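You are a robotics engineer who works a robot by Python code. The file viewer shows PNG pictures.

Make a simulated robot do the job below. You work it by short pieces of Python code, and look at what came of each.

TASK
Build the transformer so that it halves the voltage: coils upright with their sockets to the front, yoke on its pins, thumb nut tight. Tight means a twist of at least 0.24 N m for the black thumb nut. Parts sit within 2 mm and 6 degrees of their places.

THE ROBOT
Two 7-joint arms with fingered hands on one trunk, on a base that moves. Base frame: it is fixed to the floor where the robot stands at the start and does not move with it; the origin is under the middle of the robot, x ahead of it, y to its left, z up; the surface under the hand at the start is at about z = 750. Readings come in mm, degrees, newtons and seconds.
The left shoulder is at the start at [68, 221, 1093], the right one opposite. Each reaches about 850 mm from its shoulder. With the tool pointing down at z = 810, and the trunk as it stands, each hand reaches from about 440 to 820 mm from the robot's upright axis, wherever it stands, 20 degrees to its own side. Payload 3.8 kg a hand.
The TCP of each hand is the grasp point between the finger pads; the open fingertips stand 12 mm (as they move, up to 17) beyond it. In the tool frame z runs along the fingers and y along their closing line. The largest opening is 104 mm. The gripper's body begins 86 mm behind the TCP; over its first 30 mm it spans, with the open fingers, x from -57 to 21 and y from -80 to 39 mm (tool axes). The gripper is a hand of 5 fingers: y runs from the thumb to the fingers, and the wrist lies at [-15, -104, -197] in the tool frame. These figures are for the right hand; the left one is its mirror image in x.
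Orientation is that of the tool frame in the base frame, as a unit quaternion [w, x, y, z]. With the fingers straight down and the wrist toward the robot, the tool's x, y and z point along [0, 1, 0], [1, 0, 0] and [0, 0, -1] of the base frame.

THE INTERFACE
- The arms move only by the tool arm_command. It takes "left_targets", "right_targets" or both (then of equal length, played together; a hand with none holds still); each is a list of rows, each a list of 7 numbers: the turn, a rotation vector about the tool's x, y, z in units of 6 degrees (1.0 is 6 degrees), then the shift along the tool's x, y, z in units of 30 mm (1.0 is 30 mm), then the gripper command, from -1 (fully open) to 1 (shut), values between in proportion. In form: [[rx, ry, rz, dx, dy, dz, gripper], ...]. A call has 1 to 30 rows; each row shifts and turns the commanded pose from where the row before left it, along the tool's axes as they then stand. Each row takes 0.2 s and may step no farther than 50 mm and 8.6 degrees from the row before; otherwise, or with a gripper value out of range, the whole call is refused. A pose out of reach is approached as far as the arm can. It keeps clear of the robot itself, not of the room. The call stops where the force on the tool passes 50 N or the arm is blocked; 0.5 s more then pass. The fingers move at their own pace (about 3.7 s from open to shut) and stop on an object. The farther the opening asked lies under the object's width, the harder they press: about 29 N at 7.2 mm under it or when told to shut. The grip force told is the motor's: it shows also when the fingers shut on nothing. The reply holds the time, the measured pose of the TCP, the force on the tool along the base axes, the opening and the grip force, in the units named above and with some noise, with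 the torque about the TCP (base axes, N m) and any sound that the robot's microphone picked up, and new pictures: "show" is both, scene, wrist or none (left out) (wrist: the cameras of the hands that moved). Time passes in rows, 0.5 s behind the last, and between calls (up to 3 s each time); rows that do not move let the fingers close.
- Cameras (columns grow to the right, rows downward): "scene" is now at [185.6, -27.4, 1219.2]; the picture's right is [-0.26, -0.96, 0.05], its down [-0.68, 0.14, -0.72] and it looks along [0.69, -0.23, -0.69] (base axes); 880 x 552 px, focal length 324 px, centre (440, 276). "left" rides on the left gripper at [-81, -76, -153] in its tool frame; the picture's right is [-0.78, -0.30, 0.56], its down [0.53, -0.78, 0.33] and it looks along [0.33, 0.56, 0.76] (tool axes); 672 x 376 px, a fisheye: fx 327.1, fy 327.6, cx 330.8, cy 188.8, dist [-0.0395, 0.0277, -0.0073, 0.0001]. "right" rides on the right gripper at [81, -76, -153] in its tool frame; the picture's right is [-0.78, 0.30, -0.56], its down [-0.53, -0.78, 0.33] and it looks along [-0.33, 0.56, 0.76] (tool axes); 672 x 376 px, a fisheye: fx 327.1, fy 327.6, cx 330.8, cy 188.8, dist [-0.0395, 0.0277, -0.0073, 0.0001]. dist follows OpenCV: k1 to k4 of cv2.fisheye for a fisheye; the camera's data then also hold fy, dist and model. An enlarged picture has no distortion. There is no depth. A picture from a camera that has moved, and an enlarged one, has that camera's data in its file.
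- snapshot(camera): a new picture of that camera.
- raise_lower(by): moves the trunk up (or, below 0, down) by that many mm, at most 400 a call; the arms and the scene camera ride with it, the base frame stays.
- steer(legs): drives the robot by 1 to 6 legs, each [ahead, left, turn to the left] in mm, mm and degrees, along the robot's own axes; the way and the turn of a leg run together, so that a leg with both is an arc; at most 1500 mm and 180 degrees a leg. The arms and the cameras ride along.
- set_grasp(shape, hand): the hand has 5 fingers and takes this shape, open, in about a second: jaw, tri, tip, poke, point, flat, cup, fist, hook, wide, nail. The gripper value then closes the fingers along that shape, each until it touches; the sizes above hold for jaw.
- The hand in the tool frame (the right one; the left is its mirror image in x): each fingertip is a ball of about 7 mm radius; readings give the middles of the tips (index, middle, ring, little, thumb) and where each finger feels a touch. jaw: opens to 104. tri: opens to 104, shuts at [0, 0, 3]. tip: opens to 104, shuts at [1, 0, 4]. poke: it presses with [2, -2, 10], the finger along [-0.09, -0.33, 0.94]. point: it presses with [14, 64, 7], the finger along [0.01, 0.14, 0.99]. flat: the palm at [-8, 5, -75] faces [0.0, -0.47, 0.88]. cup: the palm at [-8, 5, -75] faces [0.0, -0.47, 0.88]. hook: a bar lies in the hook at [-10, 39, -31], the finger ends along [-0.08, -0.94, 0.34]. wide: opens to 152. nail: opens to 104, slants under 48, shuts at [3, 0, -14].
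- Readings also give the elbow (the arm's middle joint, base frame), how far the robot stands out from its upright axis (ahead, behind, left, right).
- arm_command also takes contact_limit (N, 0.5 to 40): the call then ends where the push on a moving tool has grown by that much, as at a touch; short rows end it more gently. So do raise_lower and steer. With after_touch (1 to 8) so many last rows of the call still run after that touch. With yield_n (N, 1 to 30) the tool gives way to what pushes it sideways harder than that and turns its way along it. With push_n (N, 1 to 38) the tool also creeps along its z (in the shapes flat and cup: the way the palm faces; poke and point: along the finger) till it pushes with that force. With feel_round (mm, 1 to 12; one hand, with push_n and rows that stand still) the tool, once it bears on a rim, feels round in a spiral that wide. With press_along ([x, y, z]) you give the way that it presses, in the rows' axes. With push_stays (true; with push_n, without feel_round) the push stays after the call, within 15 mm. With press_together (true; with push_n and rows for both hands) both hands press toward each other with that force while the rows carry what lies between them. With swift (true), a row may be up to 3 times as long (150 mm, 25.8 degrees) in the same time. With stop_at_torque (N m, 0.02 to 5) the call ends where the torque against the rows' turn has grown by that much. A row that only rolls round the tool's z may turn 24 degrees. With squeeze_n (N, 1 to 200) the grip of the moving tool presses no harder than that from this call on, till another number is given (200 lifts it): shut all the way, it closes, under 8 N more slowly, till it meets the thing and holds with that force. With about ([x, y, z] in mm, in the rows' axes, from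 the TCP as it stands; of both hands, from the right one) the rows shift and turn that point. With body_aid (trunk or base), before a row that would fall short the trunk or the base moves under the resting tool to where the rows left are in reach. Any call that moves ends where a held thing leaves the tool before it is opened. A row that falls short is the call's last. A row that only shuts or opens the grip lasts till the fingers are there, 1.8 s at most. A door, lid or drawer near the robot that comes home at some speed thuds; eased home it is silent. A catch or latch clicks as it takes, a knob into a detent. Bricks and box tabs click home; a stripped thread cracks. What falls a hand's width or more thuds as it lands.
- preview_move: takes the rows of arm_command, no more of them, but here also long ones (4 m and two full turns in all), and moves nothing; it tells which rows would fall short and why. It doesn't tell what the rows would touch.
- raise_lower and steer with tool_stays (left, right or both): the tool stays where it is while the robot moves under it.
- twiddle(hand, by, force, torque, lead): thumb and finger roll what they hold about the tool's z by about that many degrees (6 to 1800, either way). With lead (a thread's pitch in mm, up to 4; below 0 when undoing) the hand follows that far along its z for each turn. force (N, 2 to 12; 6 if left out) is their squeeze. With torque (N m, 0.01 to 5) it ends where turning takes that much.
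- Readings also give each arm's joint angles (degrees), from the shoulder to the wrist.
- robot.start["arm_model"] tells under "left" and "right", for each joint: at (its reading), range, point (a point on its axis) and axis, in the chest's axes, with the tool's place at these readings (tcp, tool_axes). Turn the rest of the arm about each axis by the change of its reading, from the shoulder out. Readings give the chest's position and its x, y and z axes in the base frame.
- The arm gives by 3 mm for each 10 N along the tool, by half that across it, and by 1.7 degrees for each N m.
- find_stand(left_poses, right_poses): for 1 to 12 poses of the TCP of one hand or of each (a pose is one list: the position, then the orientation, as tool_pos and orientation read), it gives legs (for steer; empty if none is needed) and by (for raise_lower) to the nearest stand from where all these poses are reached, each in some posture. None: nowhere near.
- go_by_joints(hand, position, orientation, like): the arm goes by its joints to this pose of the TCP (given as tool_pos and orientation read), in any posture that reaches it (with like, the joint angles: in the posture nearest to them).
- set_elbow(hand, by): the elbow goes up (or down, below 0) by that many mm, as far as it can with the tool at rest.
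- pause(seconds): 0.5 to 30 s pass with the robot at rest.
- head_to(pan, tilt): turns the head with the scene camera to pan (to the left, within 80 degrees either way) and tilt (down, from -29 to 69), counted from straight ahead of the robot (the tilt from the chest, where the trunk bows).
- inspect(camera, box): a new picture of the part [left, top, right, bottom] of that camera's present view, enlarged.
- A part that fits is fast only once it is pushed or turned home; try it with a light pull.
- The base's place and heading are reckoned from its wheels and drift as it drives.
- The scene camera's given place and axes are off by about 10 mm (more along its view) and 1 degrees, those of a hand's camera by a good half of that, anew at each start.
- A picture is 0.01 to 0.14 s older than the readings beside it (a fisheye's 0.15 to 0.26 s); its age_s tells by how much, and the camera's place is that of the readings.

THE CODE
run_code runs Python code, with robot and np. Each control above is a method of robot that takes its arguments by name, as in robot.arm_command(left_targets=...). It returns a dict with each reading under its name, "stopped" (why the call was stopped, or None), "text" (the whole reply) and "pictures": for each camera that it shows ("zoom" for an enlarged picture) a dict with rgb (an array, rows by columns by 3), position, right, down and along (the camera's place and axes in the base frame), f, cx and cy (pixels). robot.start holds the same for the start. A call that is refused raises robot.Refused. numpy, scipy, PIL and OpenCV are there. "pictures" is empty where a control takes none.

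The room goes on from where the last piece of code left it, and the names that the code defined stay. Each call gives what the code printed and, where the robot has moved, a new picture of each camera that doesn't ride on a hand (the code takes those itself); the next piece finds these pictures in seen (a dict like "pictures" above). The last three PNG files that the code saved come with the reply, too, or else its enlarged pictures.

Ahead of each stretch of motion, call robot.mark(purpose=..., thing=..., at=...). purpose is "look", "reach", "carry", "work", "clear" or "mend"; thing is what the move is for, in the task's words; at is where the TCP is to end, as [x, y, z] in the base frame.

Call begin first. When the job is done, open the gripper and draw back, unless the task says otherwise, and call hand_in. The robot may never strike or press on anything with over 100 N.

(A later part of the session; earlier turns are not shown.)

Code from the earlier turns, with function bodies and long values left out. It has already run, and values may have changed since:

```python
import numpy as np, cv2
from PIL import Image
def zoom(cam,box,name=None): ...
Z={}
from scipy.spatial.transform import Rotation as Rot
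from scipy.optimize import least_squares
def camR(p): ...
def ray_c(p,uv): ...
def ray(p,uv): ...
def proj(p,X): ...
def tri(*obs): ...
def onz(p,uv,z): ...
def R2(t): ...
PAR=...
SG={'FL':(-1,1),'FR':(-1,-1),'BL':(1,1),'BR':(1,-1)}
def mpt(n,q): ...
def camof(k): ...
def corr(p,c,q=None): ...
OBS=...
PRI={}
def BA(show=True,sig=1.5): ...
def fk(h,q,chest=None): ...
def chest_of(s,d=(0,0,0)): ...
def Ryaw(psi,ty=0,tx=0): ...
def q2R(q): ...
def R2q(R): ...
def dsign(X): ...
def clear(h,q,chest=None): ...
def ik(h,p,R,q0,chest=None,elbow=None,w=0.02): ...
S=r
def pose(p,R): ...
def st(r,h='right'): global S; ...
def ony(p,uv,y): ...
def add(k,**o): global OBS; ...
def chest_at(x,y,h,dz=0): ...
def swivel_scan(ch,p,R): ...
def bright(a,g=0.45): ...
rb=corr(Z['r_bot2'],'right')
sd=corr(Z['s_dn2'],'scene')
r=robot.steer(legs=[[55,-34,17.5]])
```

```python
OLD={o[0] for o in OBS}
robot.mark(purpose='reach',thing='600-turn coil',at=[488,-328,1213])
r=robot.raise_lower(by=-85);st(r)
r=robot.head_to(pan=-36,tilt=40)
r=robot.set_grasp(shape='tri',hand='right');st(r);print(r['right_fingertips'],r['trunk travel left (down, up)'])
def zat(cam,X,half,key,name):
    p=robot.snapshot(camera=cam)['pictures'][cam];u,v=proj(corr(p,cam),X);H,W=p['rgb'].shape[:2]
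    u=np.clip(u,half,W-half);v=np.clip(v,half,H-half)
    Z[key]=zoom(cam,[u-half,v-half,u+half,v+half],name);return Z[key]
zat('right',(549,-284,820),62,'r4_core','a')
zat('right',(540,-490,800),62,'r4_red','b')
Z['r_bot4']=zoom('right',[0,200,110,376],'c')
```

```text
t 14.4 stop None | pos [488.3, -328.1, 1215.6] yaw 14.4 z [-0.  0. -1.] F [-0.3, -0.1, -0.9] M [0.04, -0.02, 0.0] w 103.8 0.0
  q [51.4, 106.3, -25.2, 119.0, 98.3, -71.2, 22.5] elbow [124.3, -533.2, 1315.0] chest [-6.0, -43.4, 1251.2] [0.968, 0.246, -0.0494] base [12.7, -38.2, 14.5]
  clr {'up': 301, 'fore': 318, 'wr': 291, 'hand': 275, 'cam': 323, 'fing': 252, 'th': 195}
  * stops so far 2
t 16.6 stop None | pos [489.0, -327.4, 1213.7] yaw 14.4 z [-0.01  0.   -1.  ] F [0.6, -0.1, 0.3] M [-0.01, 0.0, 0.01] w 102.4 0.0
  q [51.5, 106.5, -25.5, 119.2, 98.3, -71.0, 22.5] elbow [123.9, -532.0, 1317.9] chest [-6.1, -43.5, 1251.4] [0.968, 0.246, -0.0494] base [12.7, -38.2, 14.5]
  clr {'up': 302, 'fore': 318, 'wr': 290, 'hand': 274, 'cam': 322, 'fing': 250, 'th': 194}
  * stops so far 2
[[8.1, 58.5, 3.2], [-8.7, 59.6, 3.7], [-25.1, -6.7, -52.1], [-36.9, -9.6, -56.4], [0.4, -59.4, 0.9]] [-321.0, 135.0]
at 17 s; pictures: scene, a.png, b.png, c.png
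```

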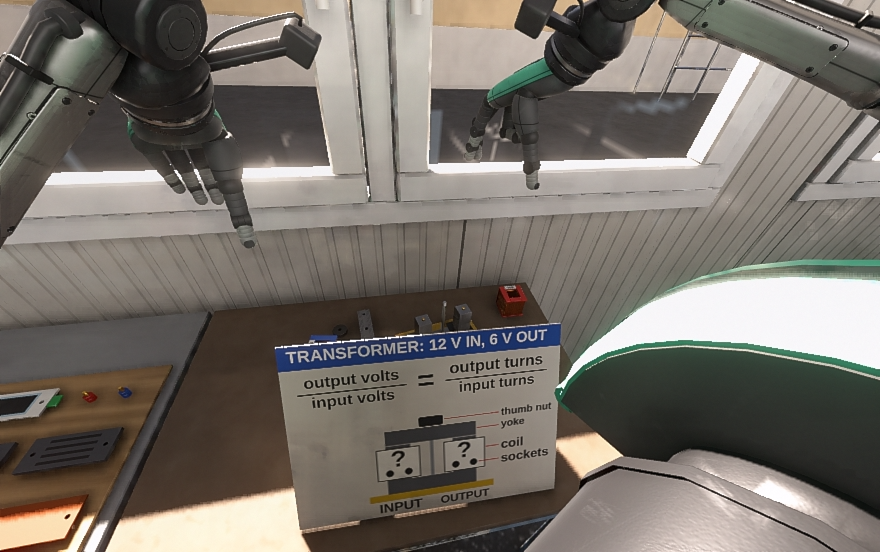

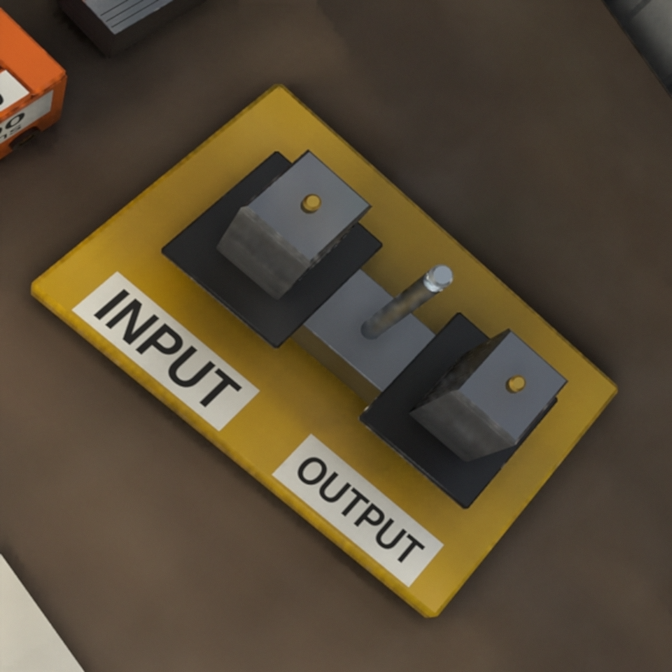

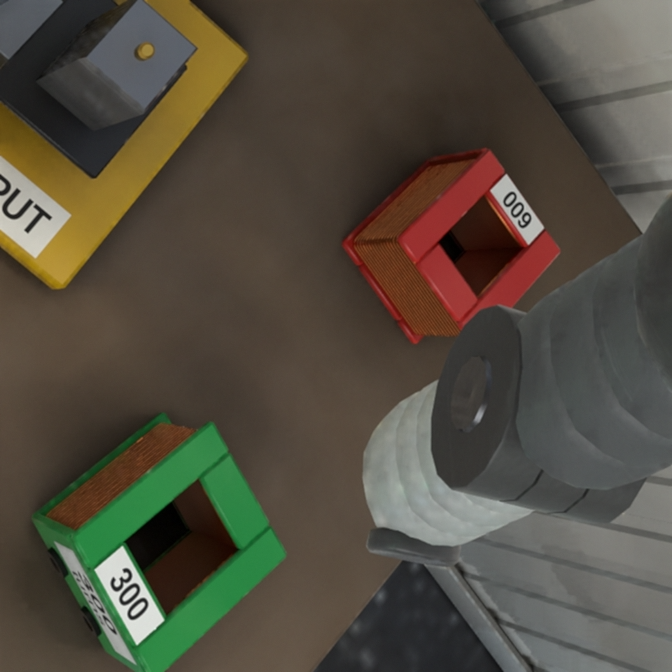

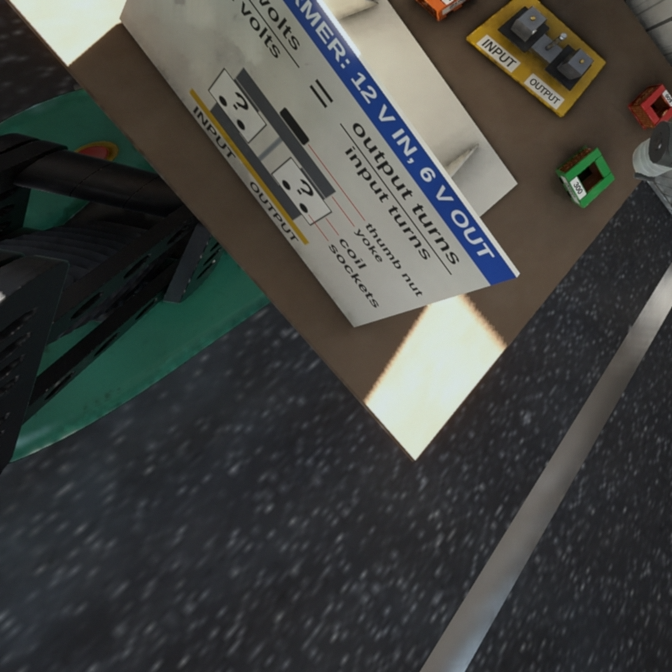

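```python
add('r4_core',pinI=(312,201),pinO=(518,383),rod=(442,275),plateFL=(31,286),plateFR=(434,616),plateBL=(280,83),plateBR=(620,390),I_BL=(308,150),I_BR=(371,206),I_FR=(310,263),I_FL=(245,209),O_BL=(509,328),O_BR=(568,381),O_FR=(517,443),O_FL=(456,391),padI_FL=(162,249),padI_FR=(278,346),padO_FL=(361,412),padO_FR=(468,507),padI_BL=(276,151),padI_BR=(383,244),padO_BL=(459,312))
add('r4_red',red_BL=(488,148),red_BR=(562,252),red_FL=(397,239),redb_FL=(342,243),redb_FR=(415,344),grn_BL=(213,421),grn_BR=(288,555),grn_FL=(72,535),grnb_FL=(31,516),pinO=(145,50),O_BR=(197,47),plateBR=(249,56),plateFR=(62,289))
for k in ['ox','oy','oth']: PAR[k]=0.
PRI.update(ox=(0,4),oy=(0,4),oth=(0,.5))
def cam(k,q=None):
    q=q or PAR;o=corr(Z[k],camof(k),q)
    if k in OLD:
        Rz=Rot.from_euler('z',q['oth'],degrees=True).as_matrix()
        o['position']=Rz@o['position']+[q['ox'],q['oy'],0]
        for a in ['right','down','along']: o[a]=Rz@o[a]
    return o
def BA(show=True,sig=1.5,only=None):
    keys=list(PAR);x0=np.array([PAR[k] for k in keys],float)
    def res(x):
        q=dict(zip(keys,x));C={k:cam(k,q) for k in {o[0] for o in OBS}}
        r=[(proj(C[k],mpt(n,q))-uv)/sig for k,n,uv in OBS]
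        return np.concatenate(r+[[(q[k]-m)/s for k,(m,s) in PRI.items()],(x-x0)*1e-3])
    s=least_squares(res,x0,loss='soft_l1',x_scale='jac',max_nfev=30)
    PAR.update(dict(zip(keys,s.x)));sd=np.sqrt(np.diag(np.linalg.inv(s.jac.T@s.jac)))
    r=s.fun[:2*len(OBS)].reshape(-1,2)*sig
    if show:
        print('rms',np.sqrt((r**2).mean()));print('  '.join(f'{k}={v:.1f}({d:.1f})' for k,v,d in zip(keys,s.x,sd) if not k.startswith(('scene','left'))))
        for o,e in zip(OBS,r):
            if np.linalg.norm(e)>5: print(o,e)
BA()
s1=mpt('s1',PAR);s2=mpt('s2',PAR);s3=mpt('s3',PAR)
def gval(w): return float(np.clip(1-2*w/104,-1,1))
def cur(h='right'): return np.array(S[h+'_tool_pos'],float),q2R(S[h+'_orientation'])
def torows(p,R,seq):
    rows=[]
    for pn,Rn,g in seq:
        rows.append([*map(float,np.degrees(Rot.from_matrix(R.T@Rn).as_rotvec())/6),*map(float,R.T@(np.array(pn)-p)/30),float(g)]);p,R=np.array(pn,float),Rn
    return rows
def prev(wps):
    p,R=cur();print(robot.preview_move(right_targets=torows(p,R,[(w[0],Ryaw(*w[1:]),-1) for w in wps]))['text'])
W=[((580,-470,1050),-5),((601,-505,900),-12),((601,-505,795),-12),((601,-505,900),-12),((590,-450,950),25),((575,-380,960),65),((565,-320,960),105),((555,-270,960),145),((549,-236,930),181),((549,-236,838),181)]
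prev(W)
Z['s_hand']=zoom('scene',[440,60,600,200],'a')
q=np.array(S['right_joint angles']);ch=chest_of(S)
for w in W:
    q,e=ik('right',np.array(w[0]),Ryaw(w[1]),q,ch);print(w,q.round(),round(e,1),fk('right',q,ch)[2][3].round(),clear('right',q,ch))
```

```text
rms 1.1581018080113215
cx=547.0(3.8)  cy=-287.3(3.2)  cth=0.8(0.4)  hs=47.9(0.1)  lw=14.3(0.1)  zt=861.2(3.5)  zp=867.2(3.5)  zr=900.5(3.5)  zpad=795.9(3.5)  pw=27.4(0.1)  zpl=764.7(3.7)  pb=99.1(0.3)  pf=59.6(0.4)  pk=57.8(0.6)  rx=598.6(4.4)  ry=-508.8(3.4)  rth=-11.6(0.5)  cw=28.6(0.1)  zc=810.4(3.5)  gx=444.6(4.3)  gy=-472.7(3.2)  gth=-17.9(0.5)  ch=14.7(0.2)  yx=631.5(3.8)  yy=-126.5(3.5)  yth=-4.8(0.5)  yl=62.5(0.4)  yw=14.5(0.2)  zy=783.1(3.6)  nx=660.7(4.2)  ny=-66.9(3.7)  zn=770.5(4.4)  s1x=436.3(4.0)  s1y=15.8(3.3)  s2x=342.8(4.0)  s2y=-394.2(3.3)  zs=1018.0(3.6)  tx=677.7(5.0)  ty=-612.5(3.9)  ztab=753.5(3.5)  s3x=288.2(4.1)  s3y=50.2(3.4)  right0=1.0(3.4)  right1=-0.6(3.1)  right2=4.2(3.8)  right3=-0.6(0.2)  right4=-0.5(0.1)  right5=-0.2(0.3)  ox=-2.3(1.0)  oy=-1.9(1.2)  oth=-0.1(0.1)
every row is in reach
right fingertips at the last pose, as now bent (base frame): [[493.0, -245.0, 836.0], [492.0, -228.0, 835.0], [557.0, -211.0, 892.0], [559.0, -199.0, 895.0], [610.0, -235.0, 837.0]]
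((580, -470, 1050), -5) [ 39. 101. -44.  99.  82. -47.  27.] 0.0 [ 153. -531. 1293.] {'up': 282, 'fore': 219, 'wr': 213, 'hand': 218, 'cam': 216, 'fing': 296, 'th': 178}
((601, -505, 900), -12) [ 32.  87. -51.  83.  66. -35.  37.] 0.0 [ 193. -520. 1224.] {'up': 226, 'fore': 128, 'wr': 156, 'hand': 200, 'cam': 165, 'fing': 348, 'th': 225}
((601, -505, 795), -12) [ 29.  74. -54.  69.  60. -26.  37.] 0.0 [ 214. -498. 1162.] {'up': 164, 'fore': 73, 'wr': 142, 'hand': 221, 'cam': 166, 'fing': 393, 'th': 262}
((601, -505, 900), -12) [ 32.  87. -51.  83.  66. -35.  37.] 0.0 [ 193. -520. 1224.] {'up': 226, 'fore': 128, 'wr': 156, 'hand': 200, 'cam': 165, 'fing': 348, 'th': 225}
((590, -450, 950), 25) [ 34.  90. -48.  84. 108. -39. -26.] 0.0 [ 186. -524. 1241.] {'up': 240, 'fore': 162, 'wr': 185, 'hand': 196, 'cam': 135, 'fing': 294, 'th': 201}
((575, -380, 960), 65) [ 41.  79. -44.  77. 116. -64. -65.] 0.0 [ 219. -505. 1201.] {'up': 192, 'fore': 148, 'wr': 192, 'hand': 197, 'cam': 129, 'fing': 226, 'th': 198}
((565, -320, 960), 105) [ 55.  62. -48.  65. 109. -92. -93.] 0.0 [ 280. -454. 1169.] {'up': 120, 'fore': 113, 'wr': 201, 'hand': 165, 'cam': 160, 'fing': 166, 'th': 207}
((555, -270, 960), 145) [  66.   48.  -57.   57.  100. -111. -121.] 0.0 [ 329. -392. 1167.] {'up': 95, 'fore': 104, 'wr': 196, 'hand': 127, 'cam': 209, 'fing': 124, 'th': 207}
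((549, -236, 930), 181) [  74.   39.  -77.   54.   96. -115. -150.] 0.0 [ 354. -346. 1178.] {'up': 105, 'fore': 112, 'wr': 169, 'hand': 101, 'cam': 237, 'fing': 110, 'th': 195}
((549, -236, 838), 181) [  68.   30.  -80.   37.   92. -106. -160.] 0.0 [ 354. -305. 1144.] {'up': 71, 'fore': 69, 'wr': 173, 'hand': 131, 'cam': 230, 'fing': 156, 'th': 217}
at 17 s; pictures: scene, a.png
```

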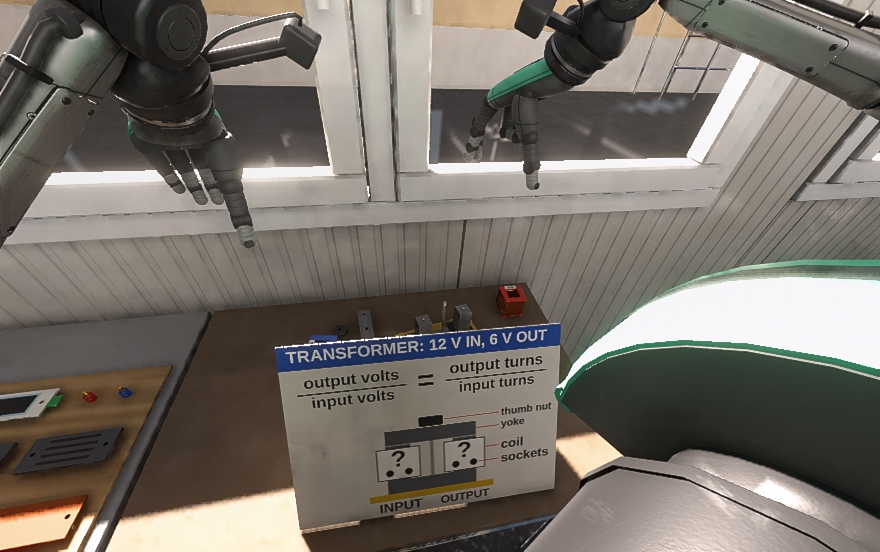

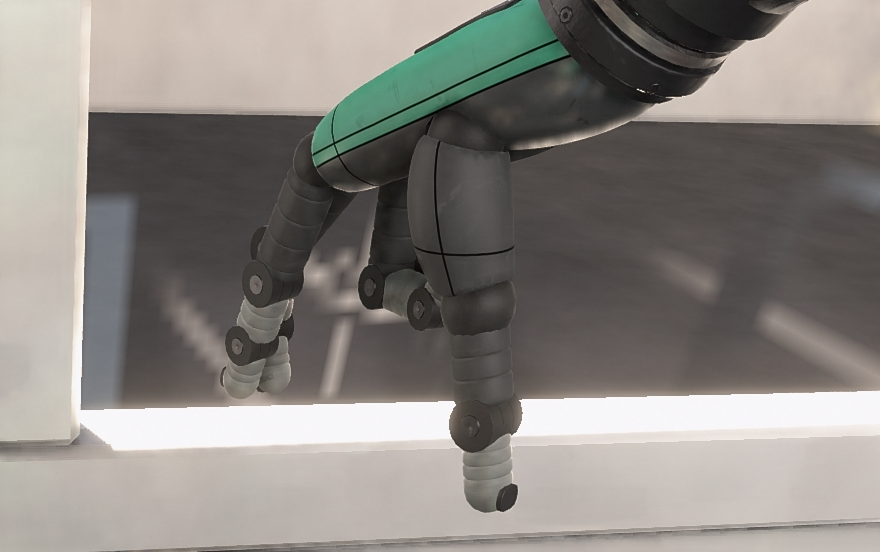

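```python
from scipy.interpolate import PchipInterpolator
def angs(R):
    psi=np.degrees(np.arctan2(R[1,1],R[0,1]))
    s=least_squares(lambda a:Rot.from_matrix(Ryaw(*a).T@R).as_rotvec(),[psi,0,0]).x
    if s[0]<-100:s[0]+=360
    return s
G={'right':-1.}
def path(wps,g=None,step=35,rstep=7.5,gfrac=1.0):
    p,R=cur();X=[np.r_[p,angs(R)]]+[np.r_[w[0],(list(w[1:])+[0,0])[:3]] for w in wps];X=np.array(X,float)
    cost=lambda D:np.maximum(np.linalg.norm(D[:,:3],axis=1)/step,np.linalg.norm(D[:,3:],axis=1)/rstep)
    t=np.r_[0,np.cumsum(cost(np.diff(X,axis=0))+1e-6)];f=PchipInterpolator(t,X)
    tt=np.linspace(0,t[-1],600);s=np.r_[0,np.cumsum(cost(np.diff(f(tt),axis=0)))]
    n=int(np.ceil(s[-1]));
    while True:
        v=np.array([min(1,(i+1)/2.5,(n-i)/2.5) for i in range(n)])
        if v.sum()>=s[-1]:break
        n+=1
    Y=f(np.interp(np.cumsum(v)/v.sum()*s[-1],s,tt))
    g0=G['right'];g=g0 if g is None else g
    return torows(p,R,[(y[:3],Ryaw(*y[3:]),g0+(g-g0)*min(1,(i+1)/(n*gfrac))) for i,y in enumerate(Y)]),Y
def run(rows,**kw):
    for i in range(0,len(rows),30):
        r=robot.arm_command(right_targets=rows[i:i+30],**kw);G['right']=rows[i:i+30][-1][6]
        if r['stopped']:break
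    st(r);return r
def move(wps,g=None,step=35,rstep=7.5,gfrac=1.0,**kw): return run(path(wps,g,step,rstep,gfrac)[0],**kw)
def snap(key,name='a',c='right'):
    Z[key]=robot.snapshot(camera=c)['pictures'][c];a=Z[key]['rgb'];Image.fromarray(a).resize((a.shape[1]*2,a.shape[0]*2),Image.LANCZOS).save(name+'.png')
robot.mark(purpose='reach',thing='600-turn coil',at=[599,-509,798])
r=move([((585,-485,1000),-7),((598.6,-508.8,860),-11.6)],g=gval(84))
snap('r_5')
zat('right',(598,-509,795),60,'r5_red','b');zat('right',(547,-287,830),95,'r5_core','c');print(S['right_fingertips'])
```

```text
t 20.4 stop None | pos [598.6, -508.8, 858.0] yaw -11.4 z [ 0.    0.01 -1.  ] F [-0.3, -0.1, -0.4] M [0.0, 0.0, 0.04] w 84.0 0.2
  q [32.0, 83.4, -55.9, 79.0, 65.2, -29.5, 36.9] elbow [200.3, -512.8, 1205.8] chest [-6.0, -43.5, 1251.4] [0.968, 0.246, -0.0494] base [12.7, -38.2, 14.5]
  clr {'up': 210, 'fore': 109, 'wr': 144, 'hand': 202, 'cam': 155, 'fing': 362, 'th': 234}
  * right joints allow a turn about the tool's z of [110.0, 0.0]
  * stops so far 2
[[9.6, 48.8, 3.7], [-9.2, 49.2, 4.0], [-25.3, -7.3, -56.3], [-36.2, -7.9, -62.0], [-0.3, -49.9, 3.4]]
at 20 s; pictures: scene, a.png, b.png, c.png
```

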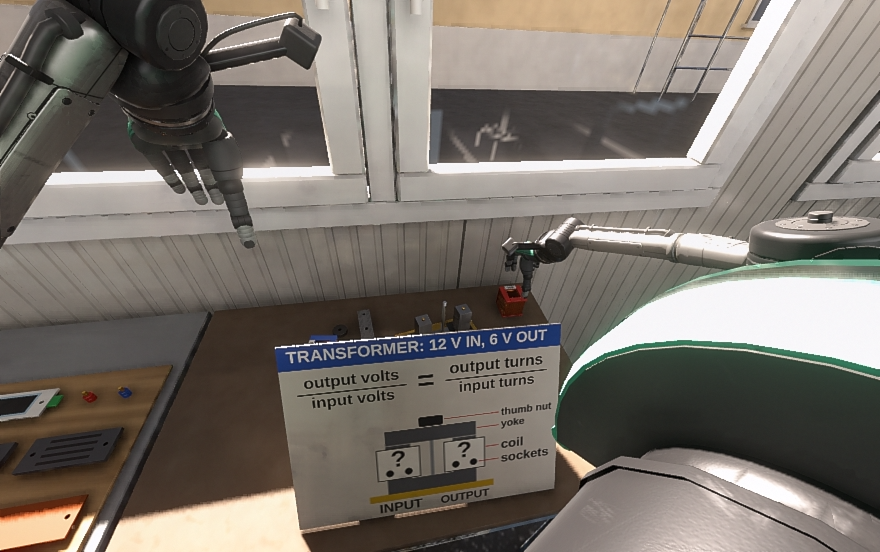

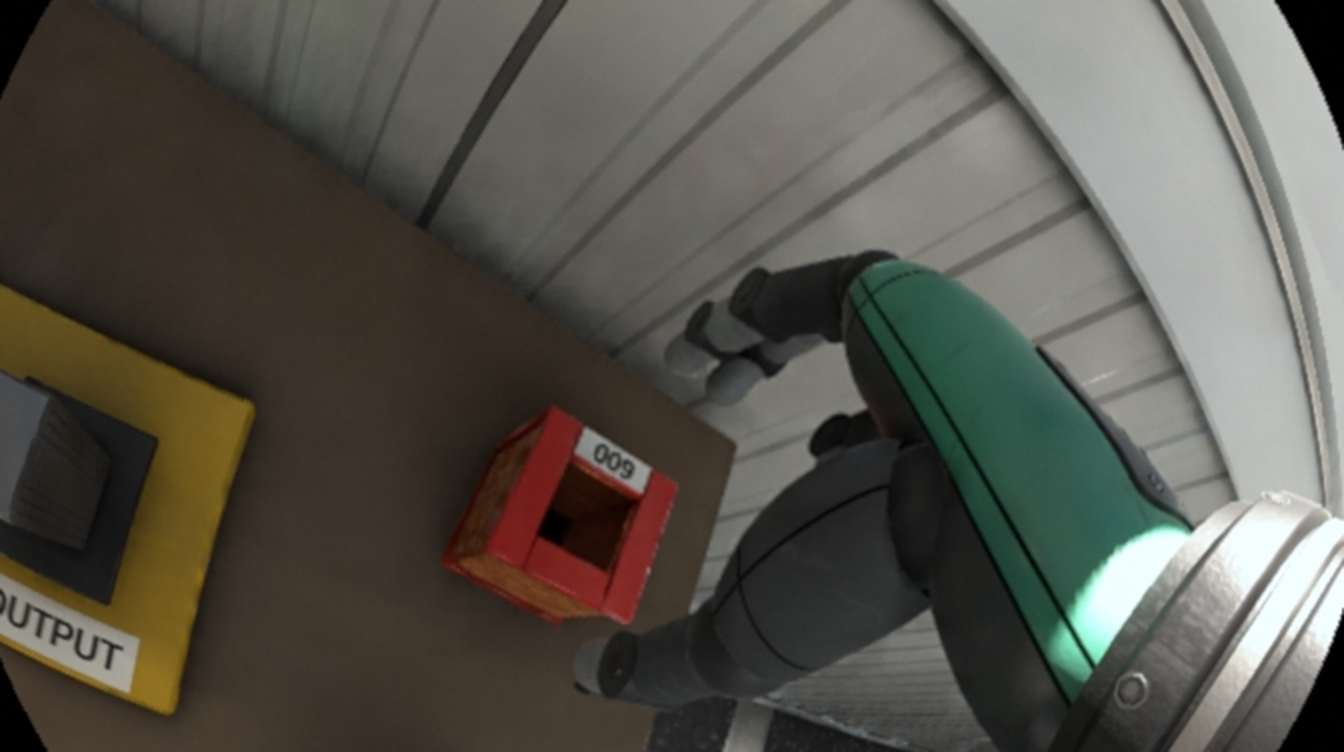

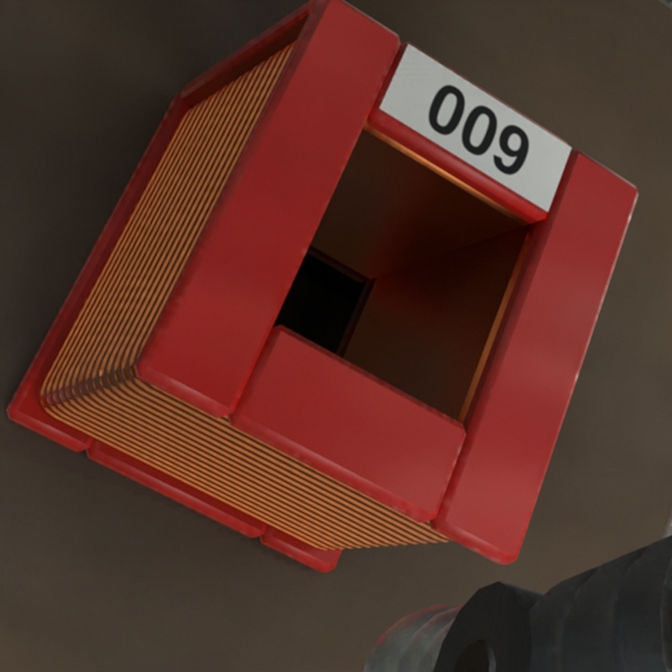

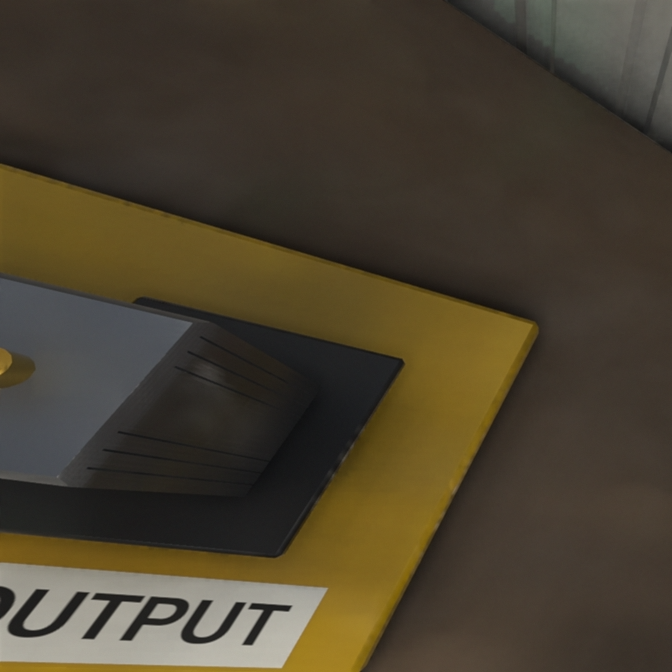

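```python
zat('right',(598,-509,797),70,'r5_red','b')
add('r5_core',plateBR=(538,322),padO_BR=(404,359),padO_FR=(278,556),padO_BL=(138,297),O_BR=(191,321),O_FR=(57,480))
add('r_5',tab=(368,223))
def overlay(k,segs,name='a',sc=2,gam=0.7):
    p=cam(k);im=cv2.resize(bright(Z[k]['rgb'],gam),None,fx=sc,fy=sc,interpolation=cv2.INTER_CUBIC)
    for s in segs:
        uv=np.array([proj(p,X) for X in s])*sc
        if len(s)==1: cv2.circle(im,tuple(np.round(uv[0]).astype(int)),3,(0,255,255),1,cv2.LINE_AA)
        else: cv2.polylines(im,[np.round(uv*16).astype(np.int32)],True,(0,255,255),1,cv2.LINE_AA,4)
    Image.fromarray(im).save(name+'.png')
quad=lambda n:[mpt(n+c,PAR) for c in ['FL','FR','BR','BL']]
overlay('r5_red',[quad('red_'),quad('redh_'),quad('redb_')],'a')
print(r['text'].split('\n')[-3:],[l for l in r['text'].split('\n') if 'allow' in l])
```

```text
['chest axes: [[0.968, 0.246, -0.0494], [-0.2463, 0.9692, 0.0002], [0.0479, 0.012, 0.9988]]', 'head pan, tilt: [-36.0, 40.0]', 'stops so far: 2'] ["right joints allow a turn about the tool's z of: [110.0, 0.0]"]
at 20 s; pictures: b.png, a.png
```

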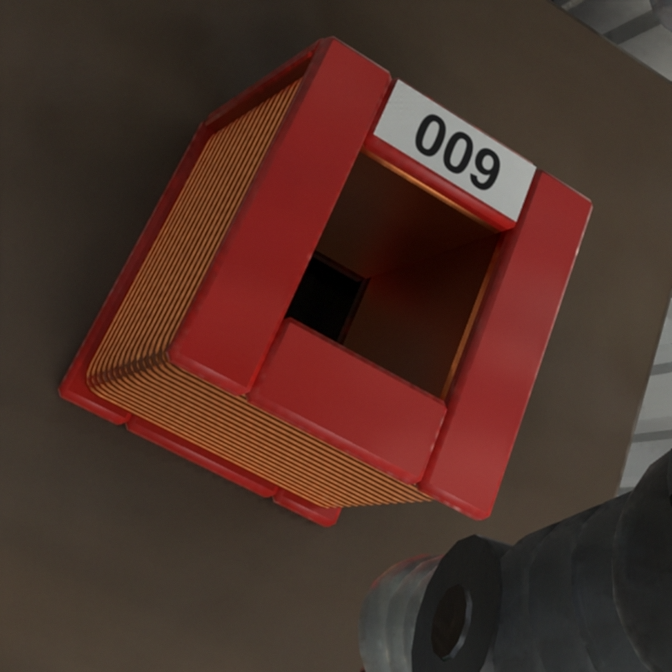

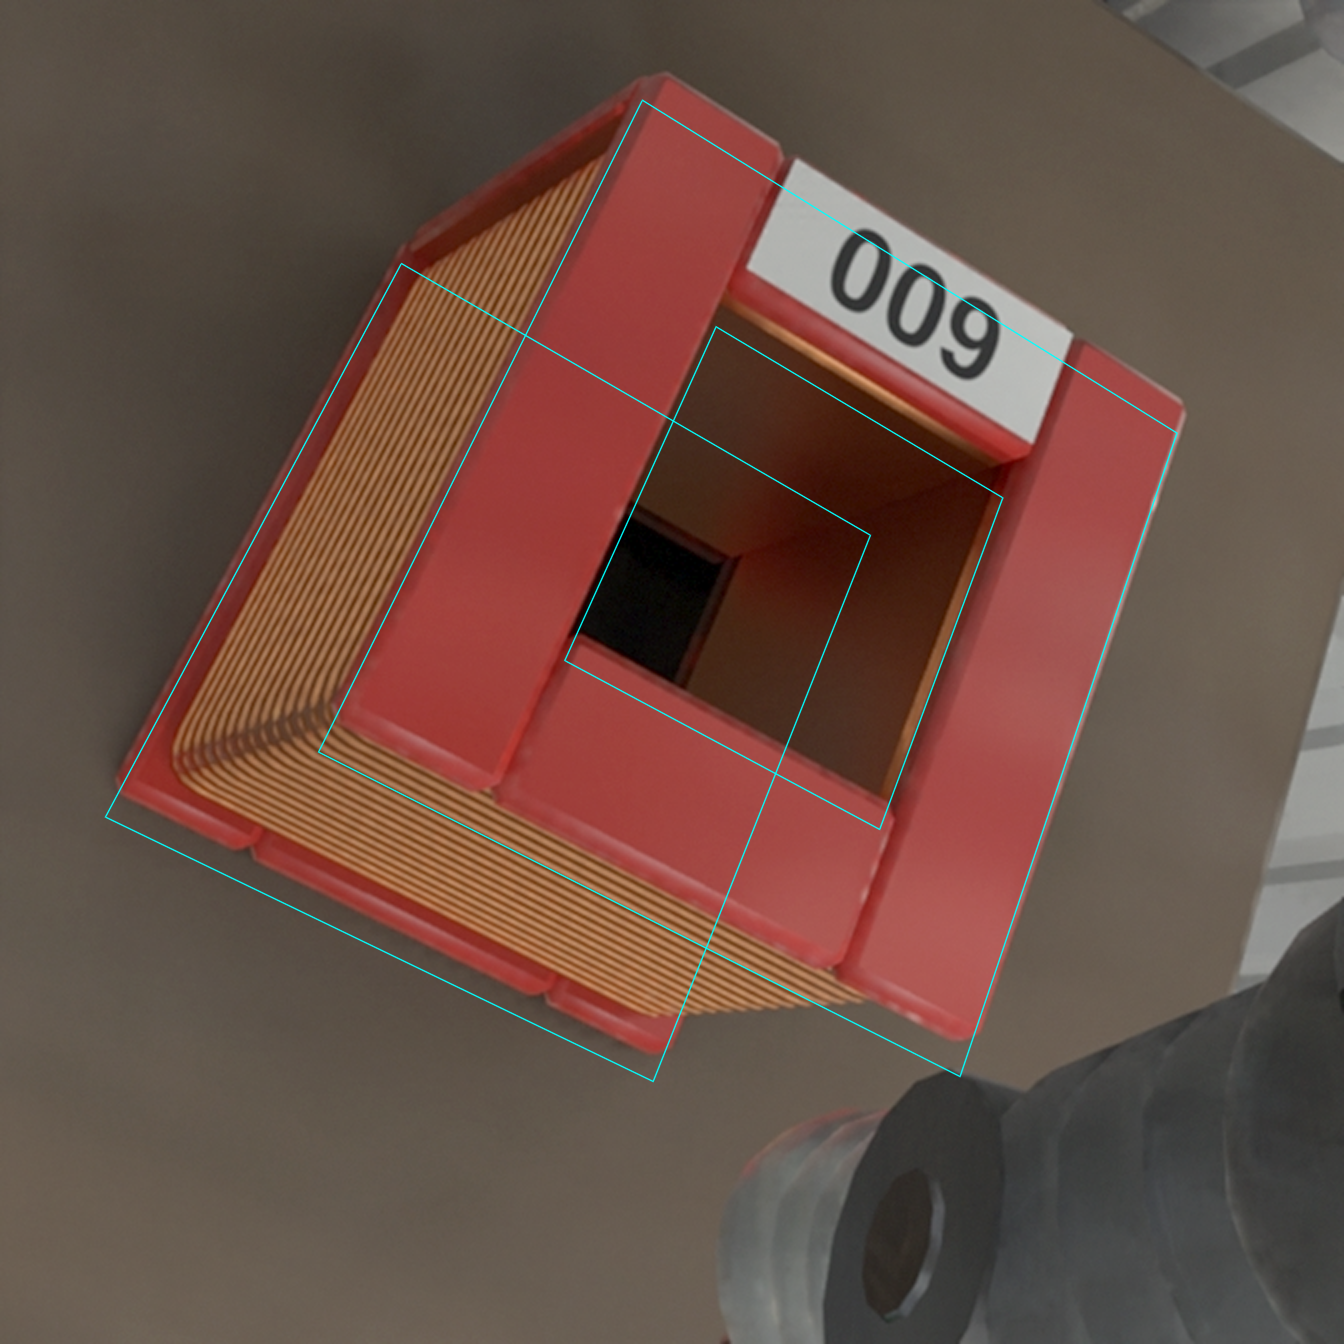

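```python
add('r5_red',red_BL=(332,36),red_BR=(595,203),red_FR=(488,520),red_FL=(169,352),redh_BL=(370,134),redh_BR=(517,223),redh_FR=(449,404),redh_FL=(287,316),redb_FL=(56,393),redb_FR=(332,530),redb_BL=(202,122))
PAR['ch']=15.5
OBS=[o for o in OBS if not(o[0] in('r_red','r1_red') and o[1][3]=='h')]
def BA(show=True,skip=('scene','left','s1','s2','s3','t','o')):
    keys=list(PAR);x0=np.array([PAR[k] for k in keys],float)
    sg=[max(1.2,0.3*Z[k]['f']/np.linalg.norm(mpt(n,PAR)-Z[k]['position'])) for k,n,uv in OBS]
    ks=sorted({o[0] for o in OBS});ns=sorted({o[1] for o in OBS})
    rc=np.array([ray_c(Z[k],uv) for k,n,uv in OBS]);ki=[ks.index(o[0]) for o in OBS];ni=[ns.index(o[1]) for o in OBS]
    w=np.array([Z[o[0]]['f']/s for o,s in zip(OBS,sg)])
    def res(x):
        q=dict(zip(keys,x));C=[cam(k,q) for k in ks];X=np.array([mpt(n,q) for n in ns])[ni]
        Pp=np.array([c['position'] for c in C])[ki];Rr=np.array([[c['right'],c['down'],c['along']] for c in C])[ki]
        d=np.einsum('nij,nj->ni',Rr,X-Pp);d/=np.linalg.norm(d,axis=1)[:,None]
        return np.concatenate([((d-rc)*w[:,None]).ravel(),[(q[k]-m)/s for k,(m,s) in PRI.items()],(x-x0)*1e-3])
    s=least_squares(res,x0,loss='soft_l1',x_scale='jac',max_nfev=30)
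    PAR.update(dict(zip(keys,s.x)));sd=np.sqrt(np.diag(np.linalg.inv(s.jac.T@s.jac)))
    r=np.linalg.norm(s.fun[:3*len(OBS)].reshape(-1,3),axis=1)
    if show:
        print('rms',np.sqrt((r**2).mean()));print('  '.join(f'{k}={v:.1f}({d:.1f})' for k,v,d in zip(keys,s.x,sd) if not k.startswith(skip)))
        for o,e in zip(OBS,r):
            if e>3.5: print(o,round(e,1))
BA()
def tips(): p,R=cur();return [p+R@np.array(t) for t in S['right_fingertips']]
def ball(X,k,r=7):
    d=X-cam(k)['position'];d/=np.linalg.norm(d);a=np.cross(d,[0,0,1.]);a/=np.linalg.norm(a);b=np.cross(d,a)
    return [X+r*(np.cos(t)*a+np.sin(t)*b) for t in np.linspace(0,6.28,24)]
Z['r5_t']=zoom('right',[220,150,446,376]);T=tips();overlay('r5_t',[ball(T[i],'r5_t') for i in (0,1,4)]+[quad('red_')],'a')
```

```text
Traceback (most recent call last):
  File "code24", line 4, in <module>
    OBS=[o for o in OBS if not(o[0] in('r_red','r1_red') and o[1][3]=='h')]
                                                             ~~~~^^^
IndexError: string index out of range
at 20 s; pictures: none, as the robot has not moved
```

```python
OBS=[o for o in OBS if not(o[0] in('r_red','r1_red') and o[1][3:4]=='h')]
def BA(show=True,skip=('scene','left','s1','s2','s3','t','o')):
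    keys=list(PAR);x0=np.array([PAR[k] for k in keys],float)
    sg=[max(1.2,0.3*Z[k]['f']/np.linalg.norm(mpt(n,PAR)-Z[k]['position'])) for k,n,uv in OBS]
    ks=sorted({o[0] for o in OBS});ns=sorted({o[1] for o in OBS})
    rc=np.array([ray_c(Z[k],uv) for k,n,uv in OBS]);ki=[ks.index(o[0]) for o in OBS];ni=[ns.index(o[1]) for o in OBS]
    w=np.array([Z[o[0]]['f']/s for o,s in zip(OBS,sg)])
    def res(x):
        q=dict(zip(keys,x));C=[cam(k,q) for k in ks];X=np.array([mpt(n,q) for n in ns])[ni]
        Pp=np.array([c['position'] for c in C])[ki];Rr=np.array([[c['right'],c['down'],c['along']] for c in C])[ki]
        d=np.einsum('nij,nj->ni',Rr,X-Pp);d/=np.linalg.norm(d,axis=1)[:,None]
        return np.concatenate([((d-rc)*w[:,None]).ravel(),[(q[k]-m)/s for k,(m,s) in PRI.items()],(x-x0)*1e-3])
    s=least_squares(res,x0,loss='soft_l1',x_scale='jac',max_nfev=30)
    PAR.update(dict(zip(keys,s.x)));sd=np.sqrt(np.diag(np.linalg.inv(s.jac.T@s.jac)))
    r=np.linalg.norm(s.fun[:3*len(OBS)].reshape(-1,3),axis=1)
    if show:
        print('rms',np.sqrt((r**2).mean()));print('  '.join(f'{k}={v:.1f}({d:.1f})' for k,v,d in zip(keys,s.x,sd) if not k.startswith(skip)))
        for o,e in zip(OBS,r):
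            if e>3.5: print(o,round(e,1))
BA()
def tips(): p,R=cur();return [p+R@np.array(t) for t in S['right_fingertips']]
def ball(X,k,r=7):
    d=X-cam(k)['position'];d/=np.linalg.norm(d);a=np.cross(d,[0,0,1.]);a/=np.linalg.norm(a);b=np.cross(d,a)
    return [X+r*(np.cos(t)*a+np.sin(t)*b) for t in np.linspace(0,6.28,24)]
Z['r5_t']=zoom('right',[220,150,446,376]);T=tips();overlay('r5_t',[ball(T[i],'r5_t') for i in (0,1,4)]+[quad('red_')],'a')
```

```text
rms 1.220441321585733
cx=546.3(2.1)  cy=-291.6(2.3)  cth=0.9(0.3)  hs=47.8(0.1)  lw=14.2(0.1)  zt=861.9(3.9)  zp=867.7(3.9)  zr=901.1(4.0)  zpad=796.6(4.0)  pw=27.3(0.1)  zpl=765.5(4.1)  pb=98.9(0.3)  pf=59.4(0.4)  pk=57.9(0.6)  rx=599.0(1.2)  ry=-513.1(2.5)  rth=-11.5(0.4)  cw=28.5(0.1)  zc=810.7(4.0)  gx=444.4(1.2)  gy=-476.8(1.8)  gth=-17.8(0.4)  ch=15.7(0.2)  yx=631.1(3.0)  yy=-130.8(2.8)  yth=-4.7(0.4)  yl=62.5(0.4)  yw=14.5(0.2)  zy=782.6(4.1)  nx=660.4(3.8)  ny=-71.0(3.0)  zn=769.7(5.0)  zs=1018.5(4.1)  ztab=752.3(4.0)  right0=3.5(2.8)  right1=3.3(1.7)  right2=5.3(3.5)  right3=-0.5(0.2)  right4=-0.5(0.1)  right5=-0.3(0.2)
('r_red', 'red_FL', (380, 163)) 4.1
('r5_red', 'redh_BL', (370, 134)) 4.5
('r5_red', 'redh_BR', (517, 223)) 4.6
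at 20 s; pictures: a.png
```

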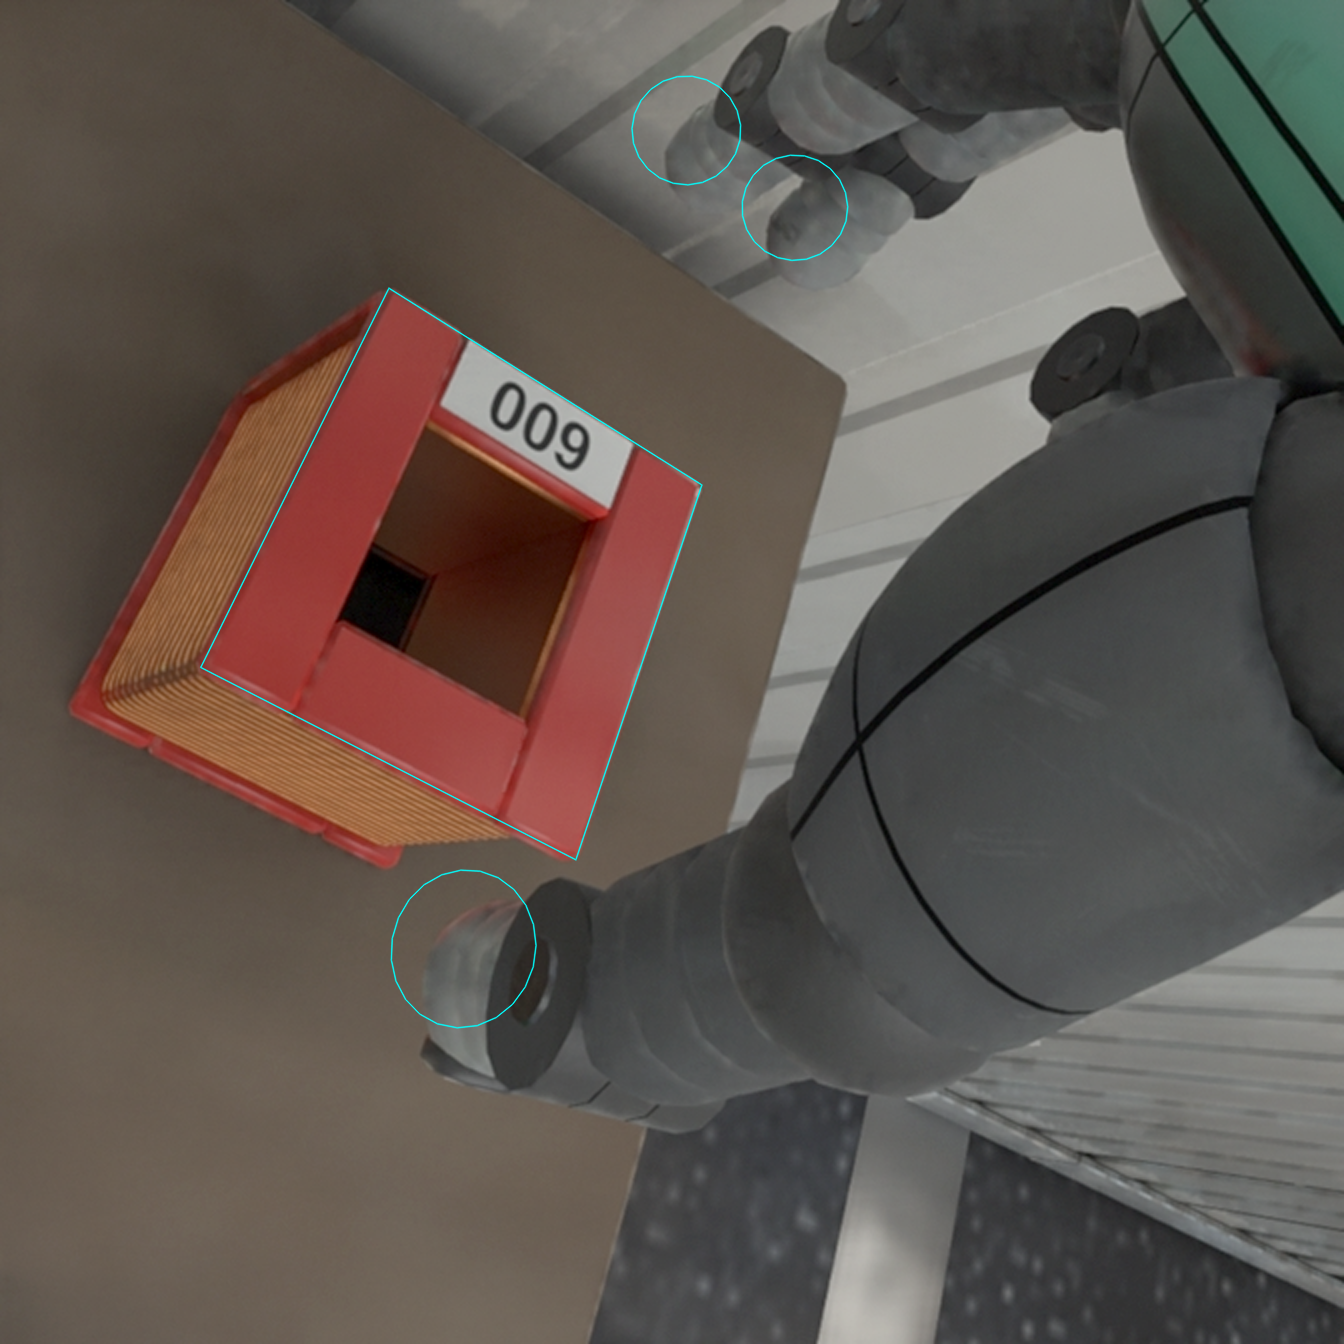

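```python
def addfix(k,n,X,uv,s=0.8):
    for a,v in zip('xyz',X): PAR[f'{n}_{a}']=v;PRI[f'{n}_{a}']=(v,s)
    add(k,**{n:uv})
addfix('r5_t','t5i',T[0],(358,78));addfix('r5_t','t5m',T[1],(410,117));addfix('r5_t','t5t',T[4],(249,492))
OBS=[o for o in OBS if not(o[0]=='r5_red' and o[1] in('redh_BL','redh_BR'))]
BA()
```

```text
rms 1.143160509388955
cx=545.8(1.6)  cy=-287.0(0.9)  cth=1.3(0.2)  hs=47.9(0.1)  lw=14.3(0.1)  zt=861.3(1.8)  zp=867.1(1.9)  zr=900.5(1.9)  zpad=796.0(1.9)  pw=27.4(0.1)  zpl=764.6(2.2)  pb=99.1(0.3)  pf=59.4(0.4)  pk=58.2(0.6)  rx=600.1(1.1)  ry=-508.8(1.2)  rth=-11.1(0.3)  cw=28.6(0.1)  zc=810.1(1.9)  gx=444.9(1.0)  gy=-473.3(0.8)  gth=-17.5(0.3)  ch=15.3(0.2)  yx=629.8(2.2)  yy=-125.4(1.1)  yth=-4.3(0.3)  yl=62.6(0.4)  yw=14.5(0.2)  zy=782.0(2.1)  nx=658.6(3.0)  ny=-65.4(1.5)  zn=769.4(3.6)  zs=1018.2(2.2)  ztab=751.8(2.0)  right0=0.0(0.5)  right1=1.3(0.6)  right2=3.4(2.1)  right3=-0.2(0.1)  right4=-0.6(0.1)  right5=-0.6(0.1)
('r_red', 'red_FL', (380, 163)) 4.0
at 20 s; pictures: none, as the robot has not moved
```

```python
robot.mark(purpose='reach',thing='600-turn coil',at=[601,-509,798])
rows,Y=path([((601,-509,798),-11.1)],g=gval(76),step=16)
def hold(n,g=None): return [[0,0,0,0,0,0,G['right'] if g is None else g]]*n
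r=run(rows+hold(2,1.0),squeeze_n=20)
print(S['right_fingertips']);snap('r_6','a');zat('right',(600,-509,795),90,'r6_red','b')
```

```text
t 23.8 stop None | pos [603.7, -511.2, 802.4] yaw -11.4 z [ 0. -0. -1.] F [1.3, -0.3, 0.0] M [-0.02, -0.06, 0.01] w 49.1 20.1
  q [30.5, 75.1, -56.8, 69.5, 62.4, -25.3, 35.3] elbow [215.6, -500.0, 1166.9] chest [-5.8, -43.6, 1251.4] [0.968, 0.246, -0.0495] base [12.7, -38.2, 14.5]
  clr {'up': 171, 'fore': 81, 'wr': 145, 'hand': 221, 'cam': 165, 'fing': 392, 'th': 261}
  * left_mean force [0.05, 0.16, 0.1]
  * right_mean force [0.16, -0.4, 0.24]
  * right_touch [[9.0, 28.9, 4.8], [-8.8, 29.7, 4.1], None, None, [0.3, -28.2, -2.9]]
  * right joints allow a turn about the tool's z of [100.0, 0.0]
  * stops so far 2
[[7.9, 32.9, 4.0], [-9.6, 32.6, 4.1], [-26.0, -7.4, -61.7], [-35.8, -7.1, -67.9], [0.2, -31.8, 3.1]]
at 24 s; pictures: scene, a.png, b.png
```

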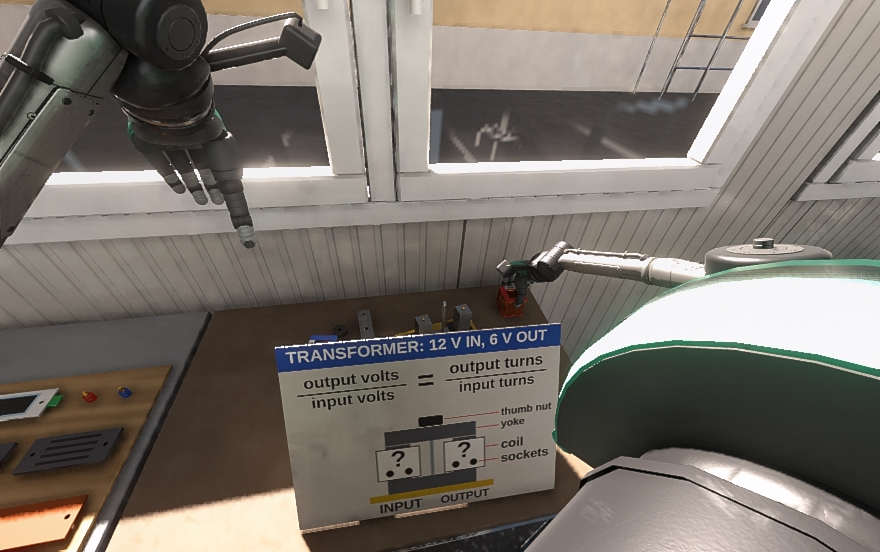

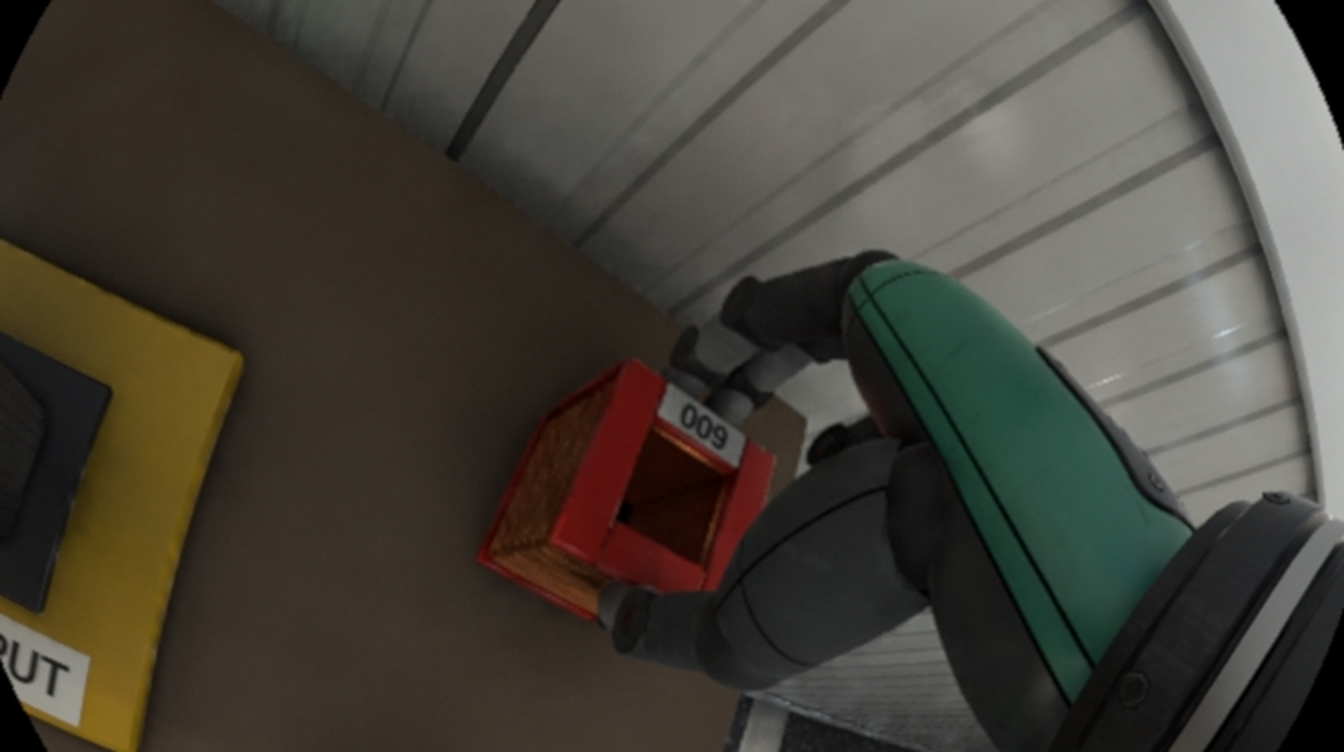

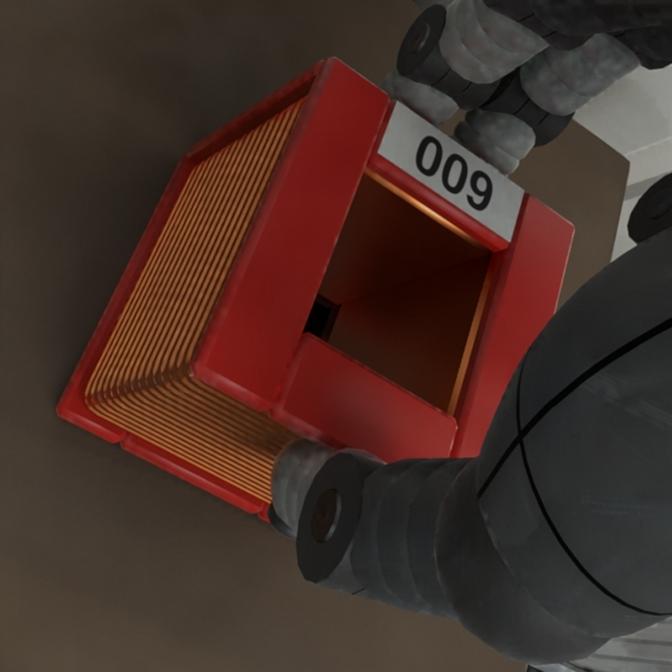

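```python
p,R=cur();print(p,fk('right',S['right_joint angles'],chest_of(S))[0],R.T@(Z['r_6']['position']-p));print(np.array(rows).sum(0)*30,Y[-1])
def coil_pts():
    cw,ch,H=PAR['cw'],PAR['ch'],PAR['zc']-PAR['ztab'];d={}
    for c,(a,b) in SG.items():
        d['t'+c]=(a*cw,b*cw,0);d['h'+c]=(a*ch,b*ch,0);d['b'+c]=(a*cw,b*cw,-H);d['s'+c]=(a*cw,b*ch,0);d['g'+c]=(a*ch,b*ch,-H)
    return {k:np.array(v) for k,v in d.items()}
def pnp(k,M,obs,p0,R0):
    c=cam(k)
    def f(x):
        R=Rot.from_rotvec(np.radians(x[3:])).as_matrix()@R0
        return np.concatenate([proj(c,x[:3]+R@M[n])-uv for n,uv in obs.items()])
    s=least_squares(f,np.r_[p0,0,0,0]);R=Rot.from_rotvec(np.radians(s.x[3:])).as_matrix()@R0
    print('pnp',s.x[:3],'eul zyx',Rot.from_matrix(R).as_euler('ZYX',degrees=True),'res',s.fun.round(1));return s.x[:3],R
RZ=lambda a:Rot.from_euler('z',a,degrees=True).as_matrix()
CM=coil_pts()
po,Ro=pnp('r6_red',CM,dict(tBL=(331,55),tBR=(576,226),tFL=(193,362),hFL=(304,331),hFR=(460,423),bFL=(54,414),bBL=(187,154)),[600,-509,810],RZ(-11))
print('in tool',R.T@(po-p))
overlay('r_6',[quad('red_'),[mpt('plateBR',PAR)],[mpt('padO_BR',PAR)],[mpt('padO_FR',PAR)],[mpt('tab',PAR)]],'a')
```

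```text
[ 603.7 -511.2  802.4] [ 601.1  -511.85  802.71] [  79.35  -75.9  -153.76]
[  0.65  -1.69  -1.73   0.06   2.31  60.   -94.62] [ 601.  -509.   798.   -11.1    0.     0. ]
pnp [ 601.1  -511.24  812.25] eul zyx [-11.97   0.71  -0.34] res [ 1.3 -0.7  1.4  2.2 -0.4  4.9 -0.3 -4.2 -0.9 -3.  -0.  -0.8 -1.   1.7]
in tool [-0.59 -2.52 -9.85]
at 24 s; pictures: a.png
```

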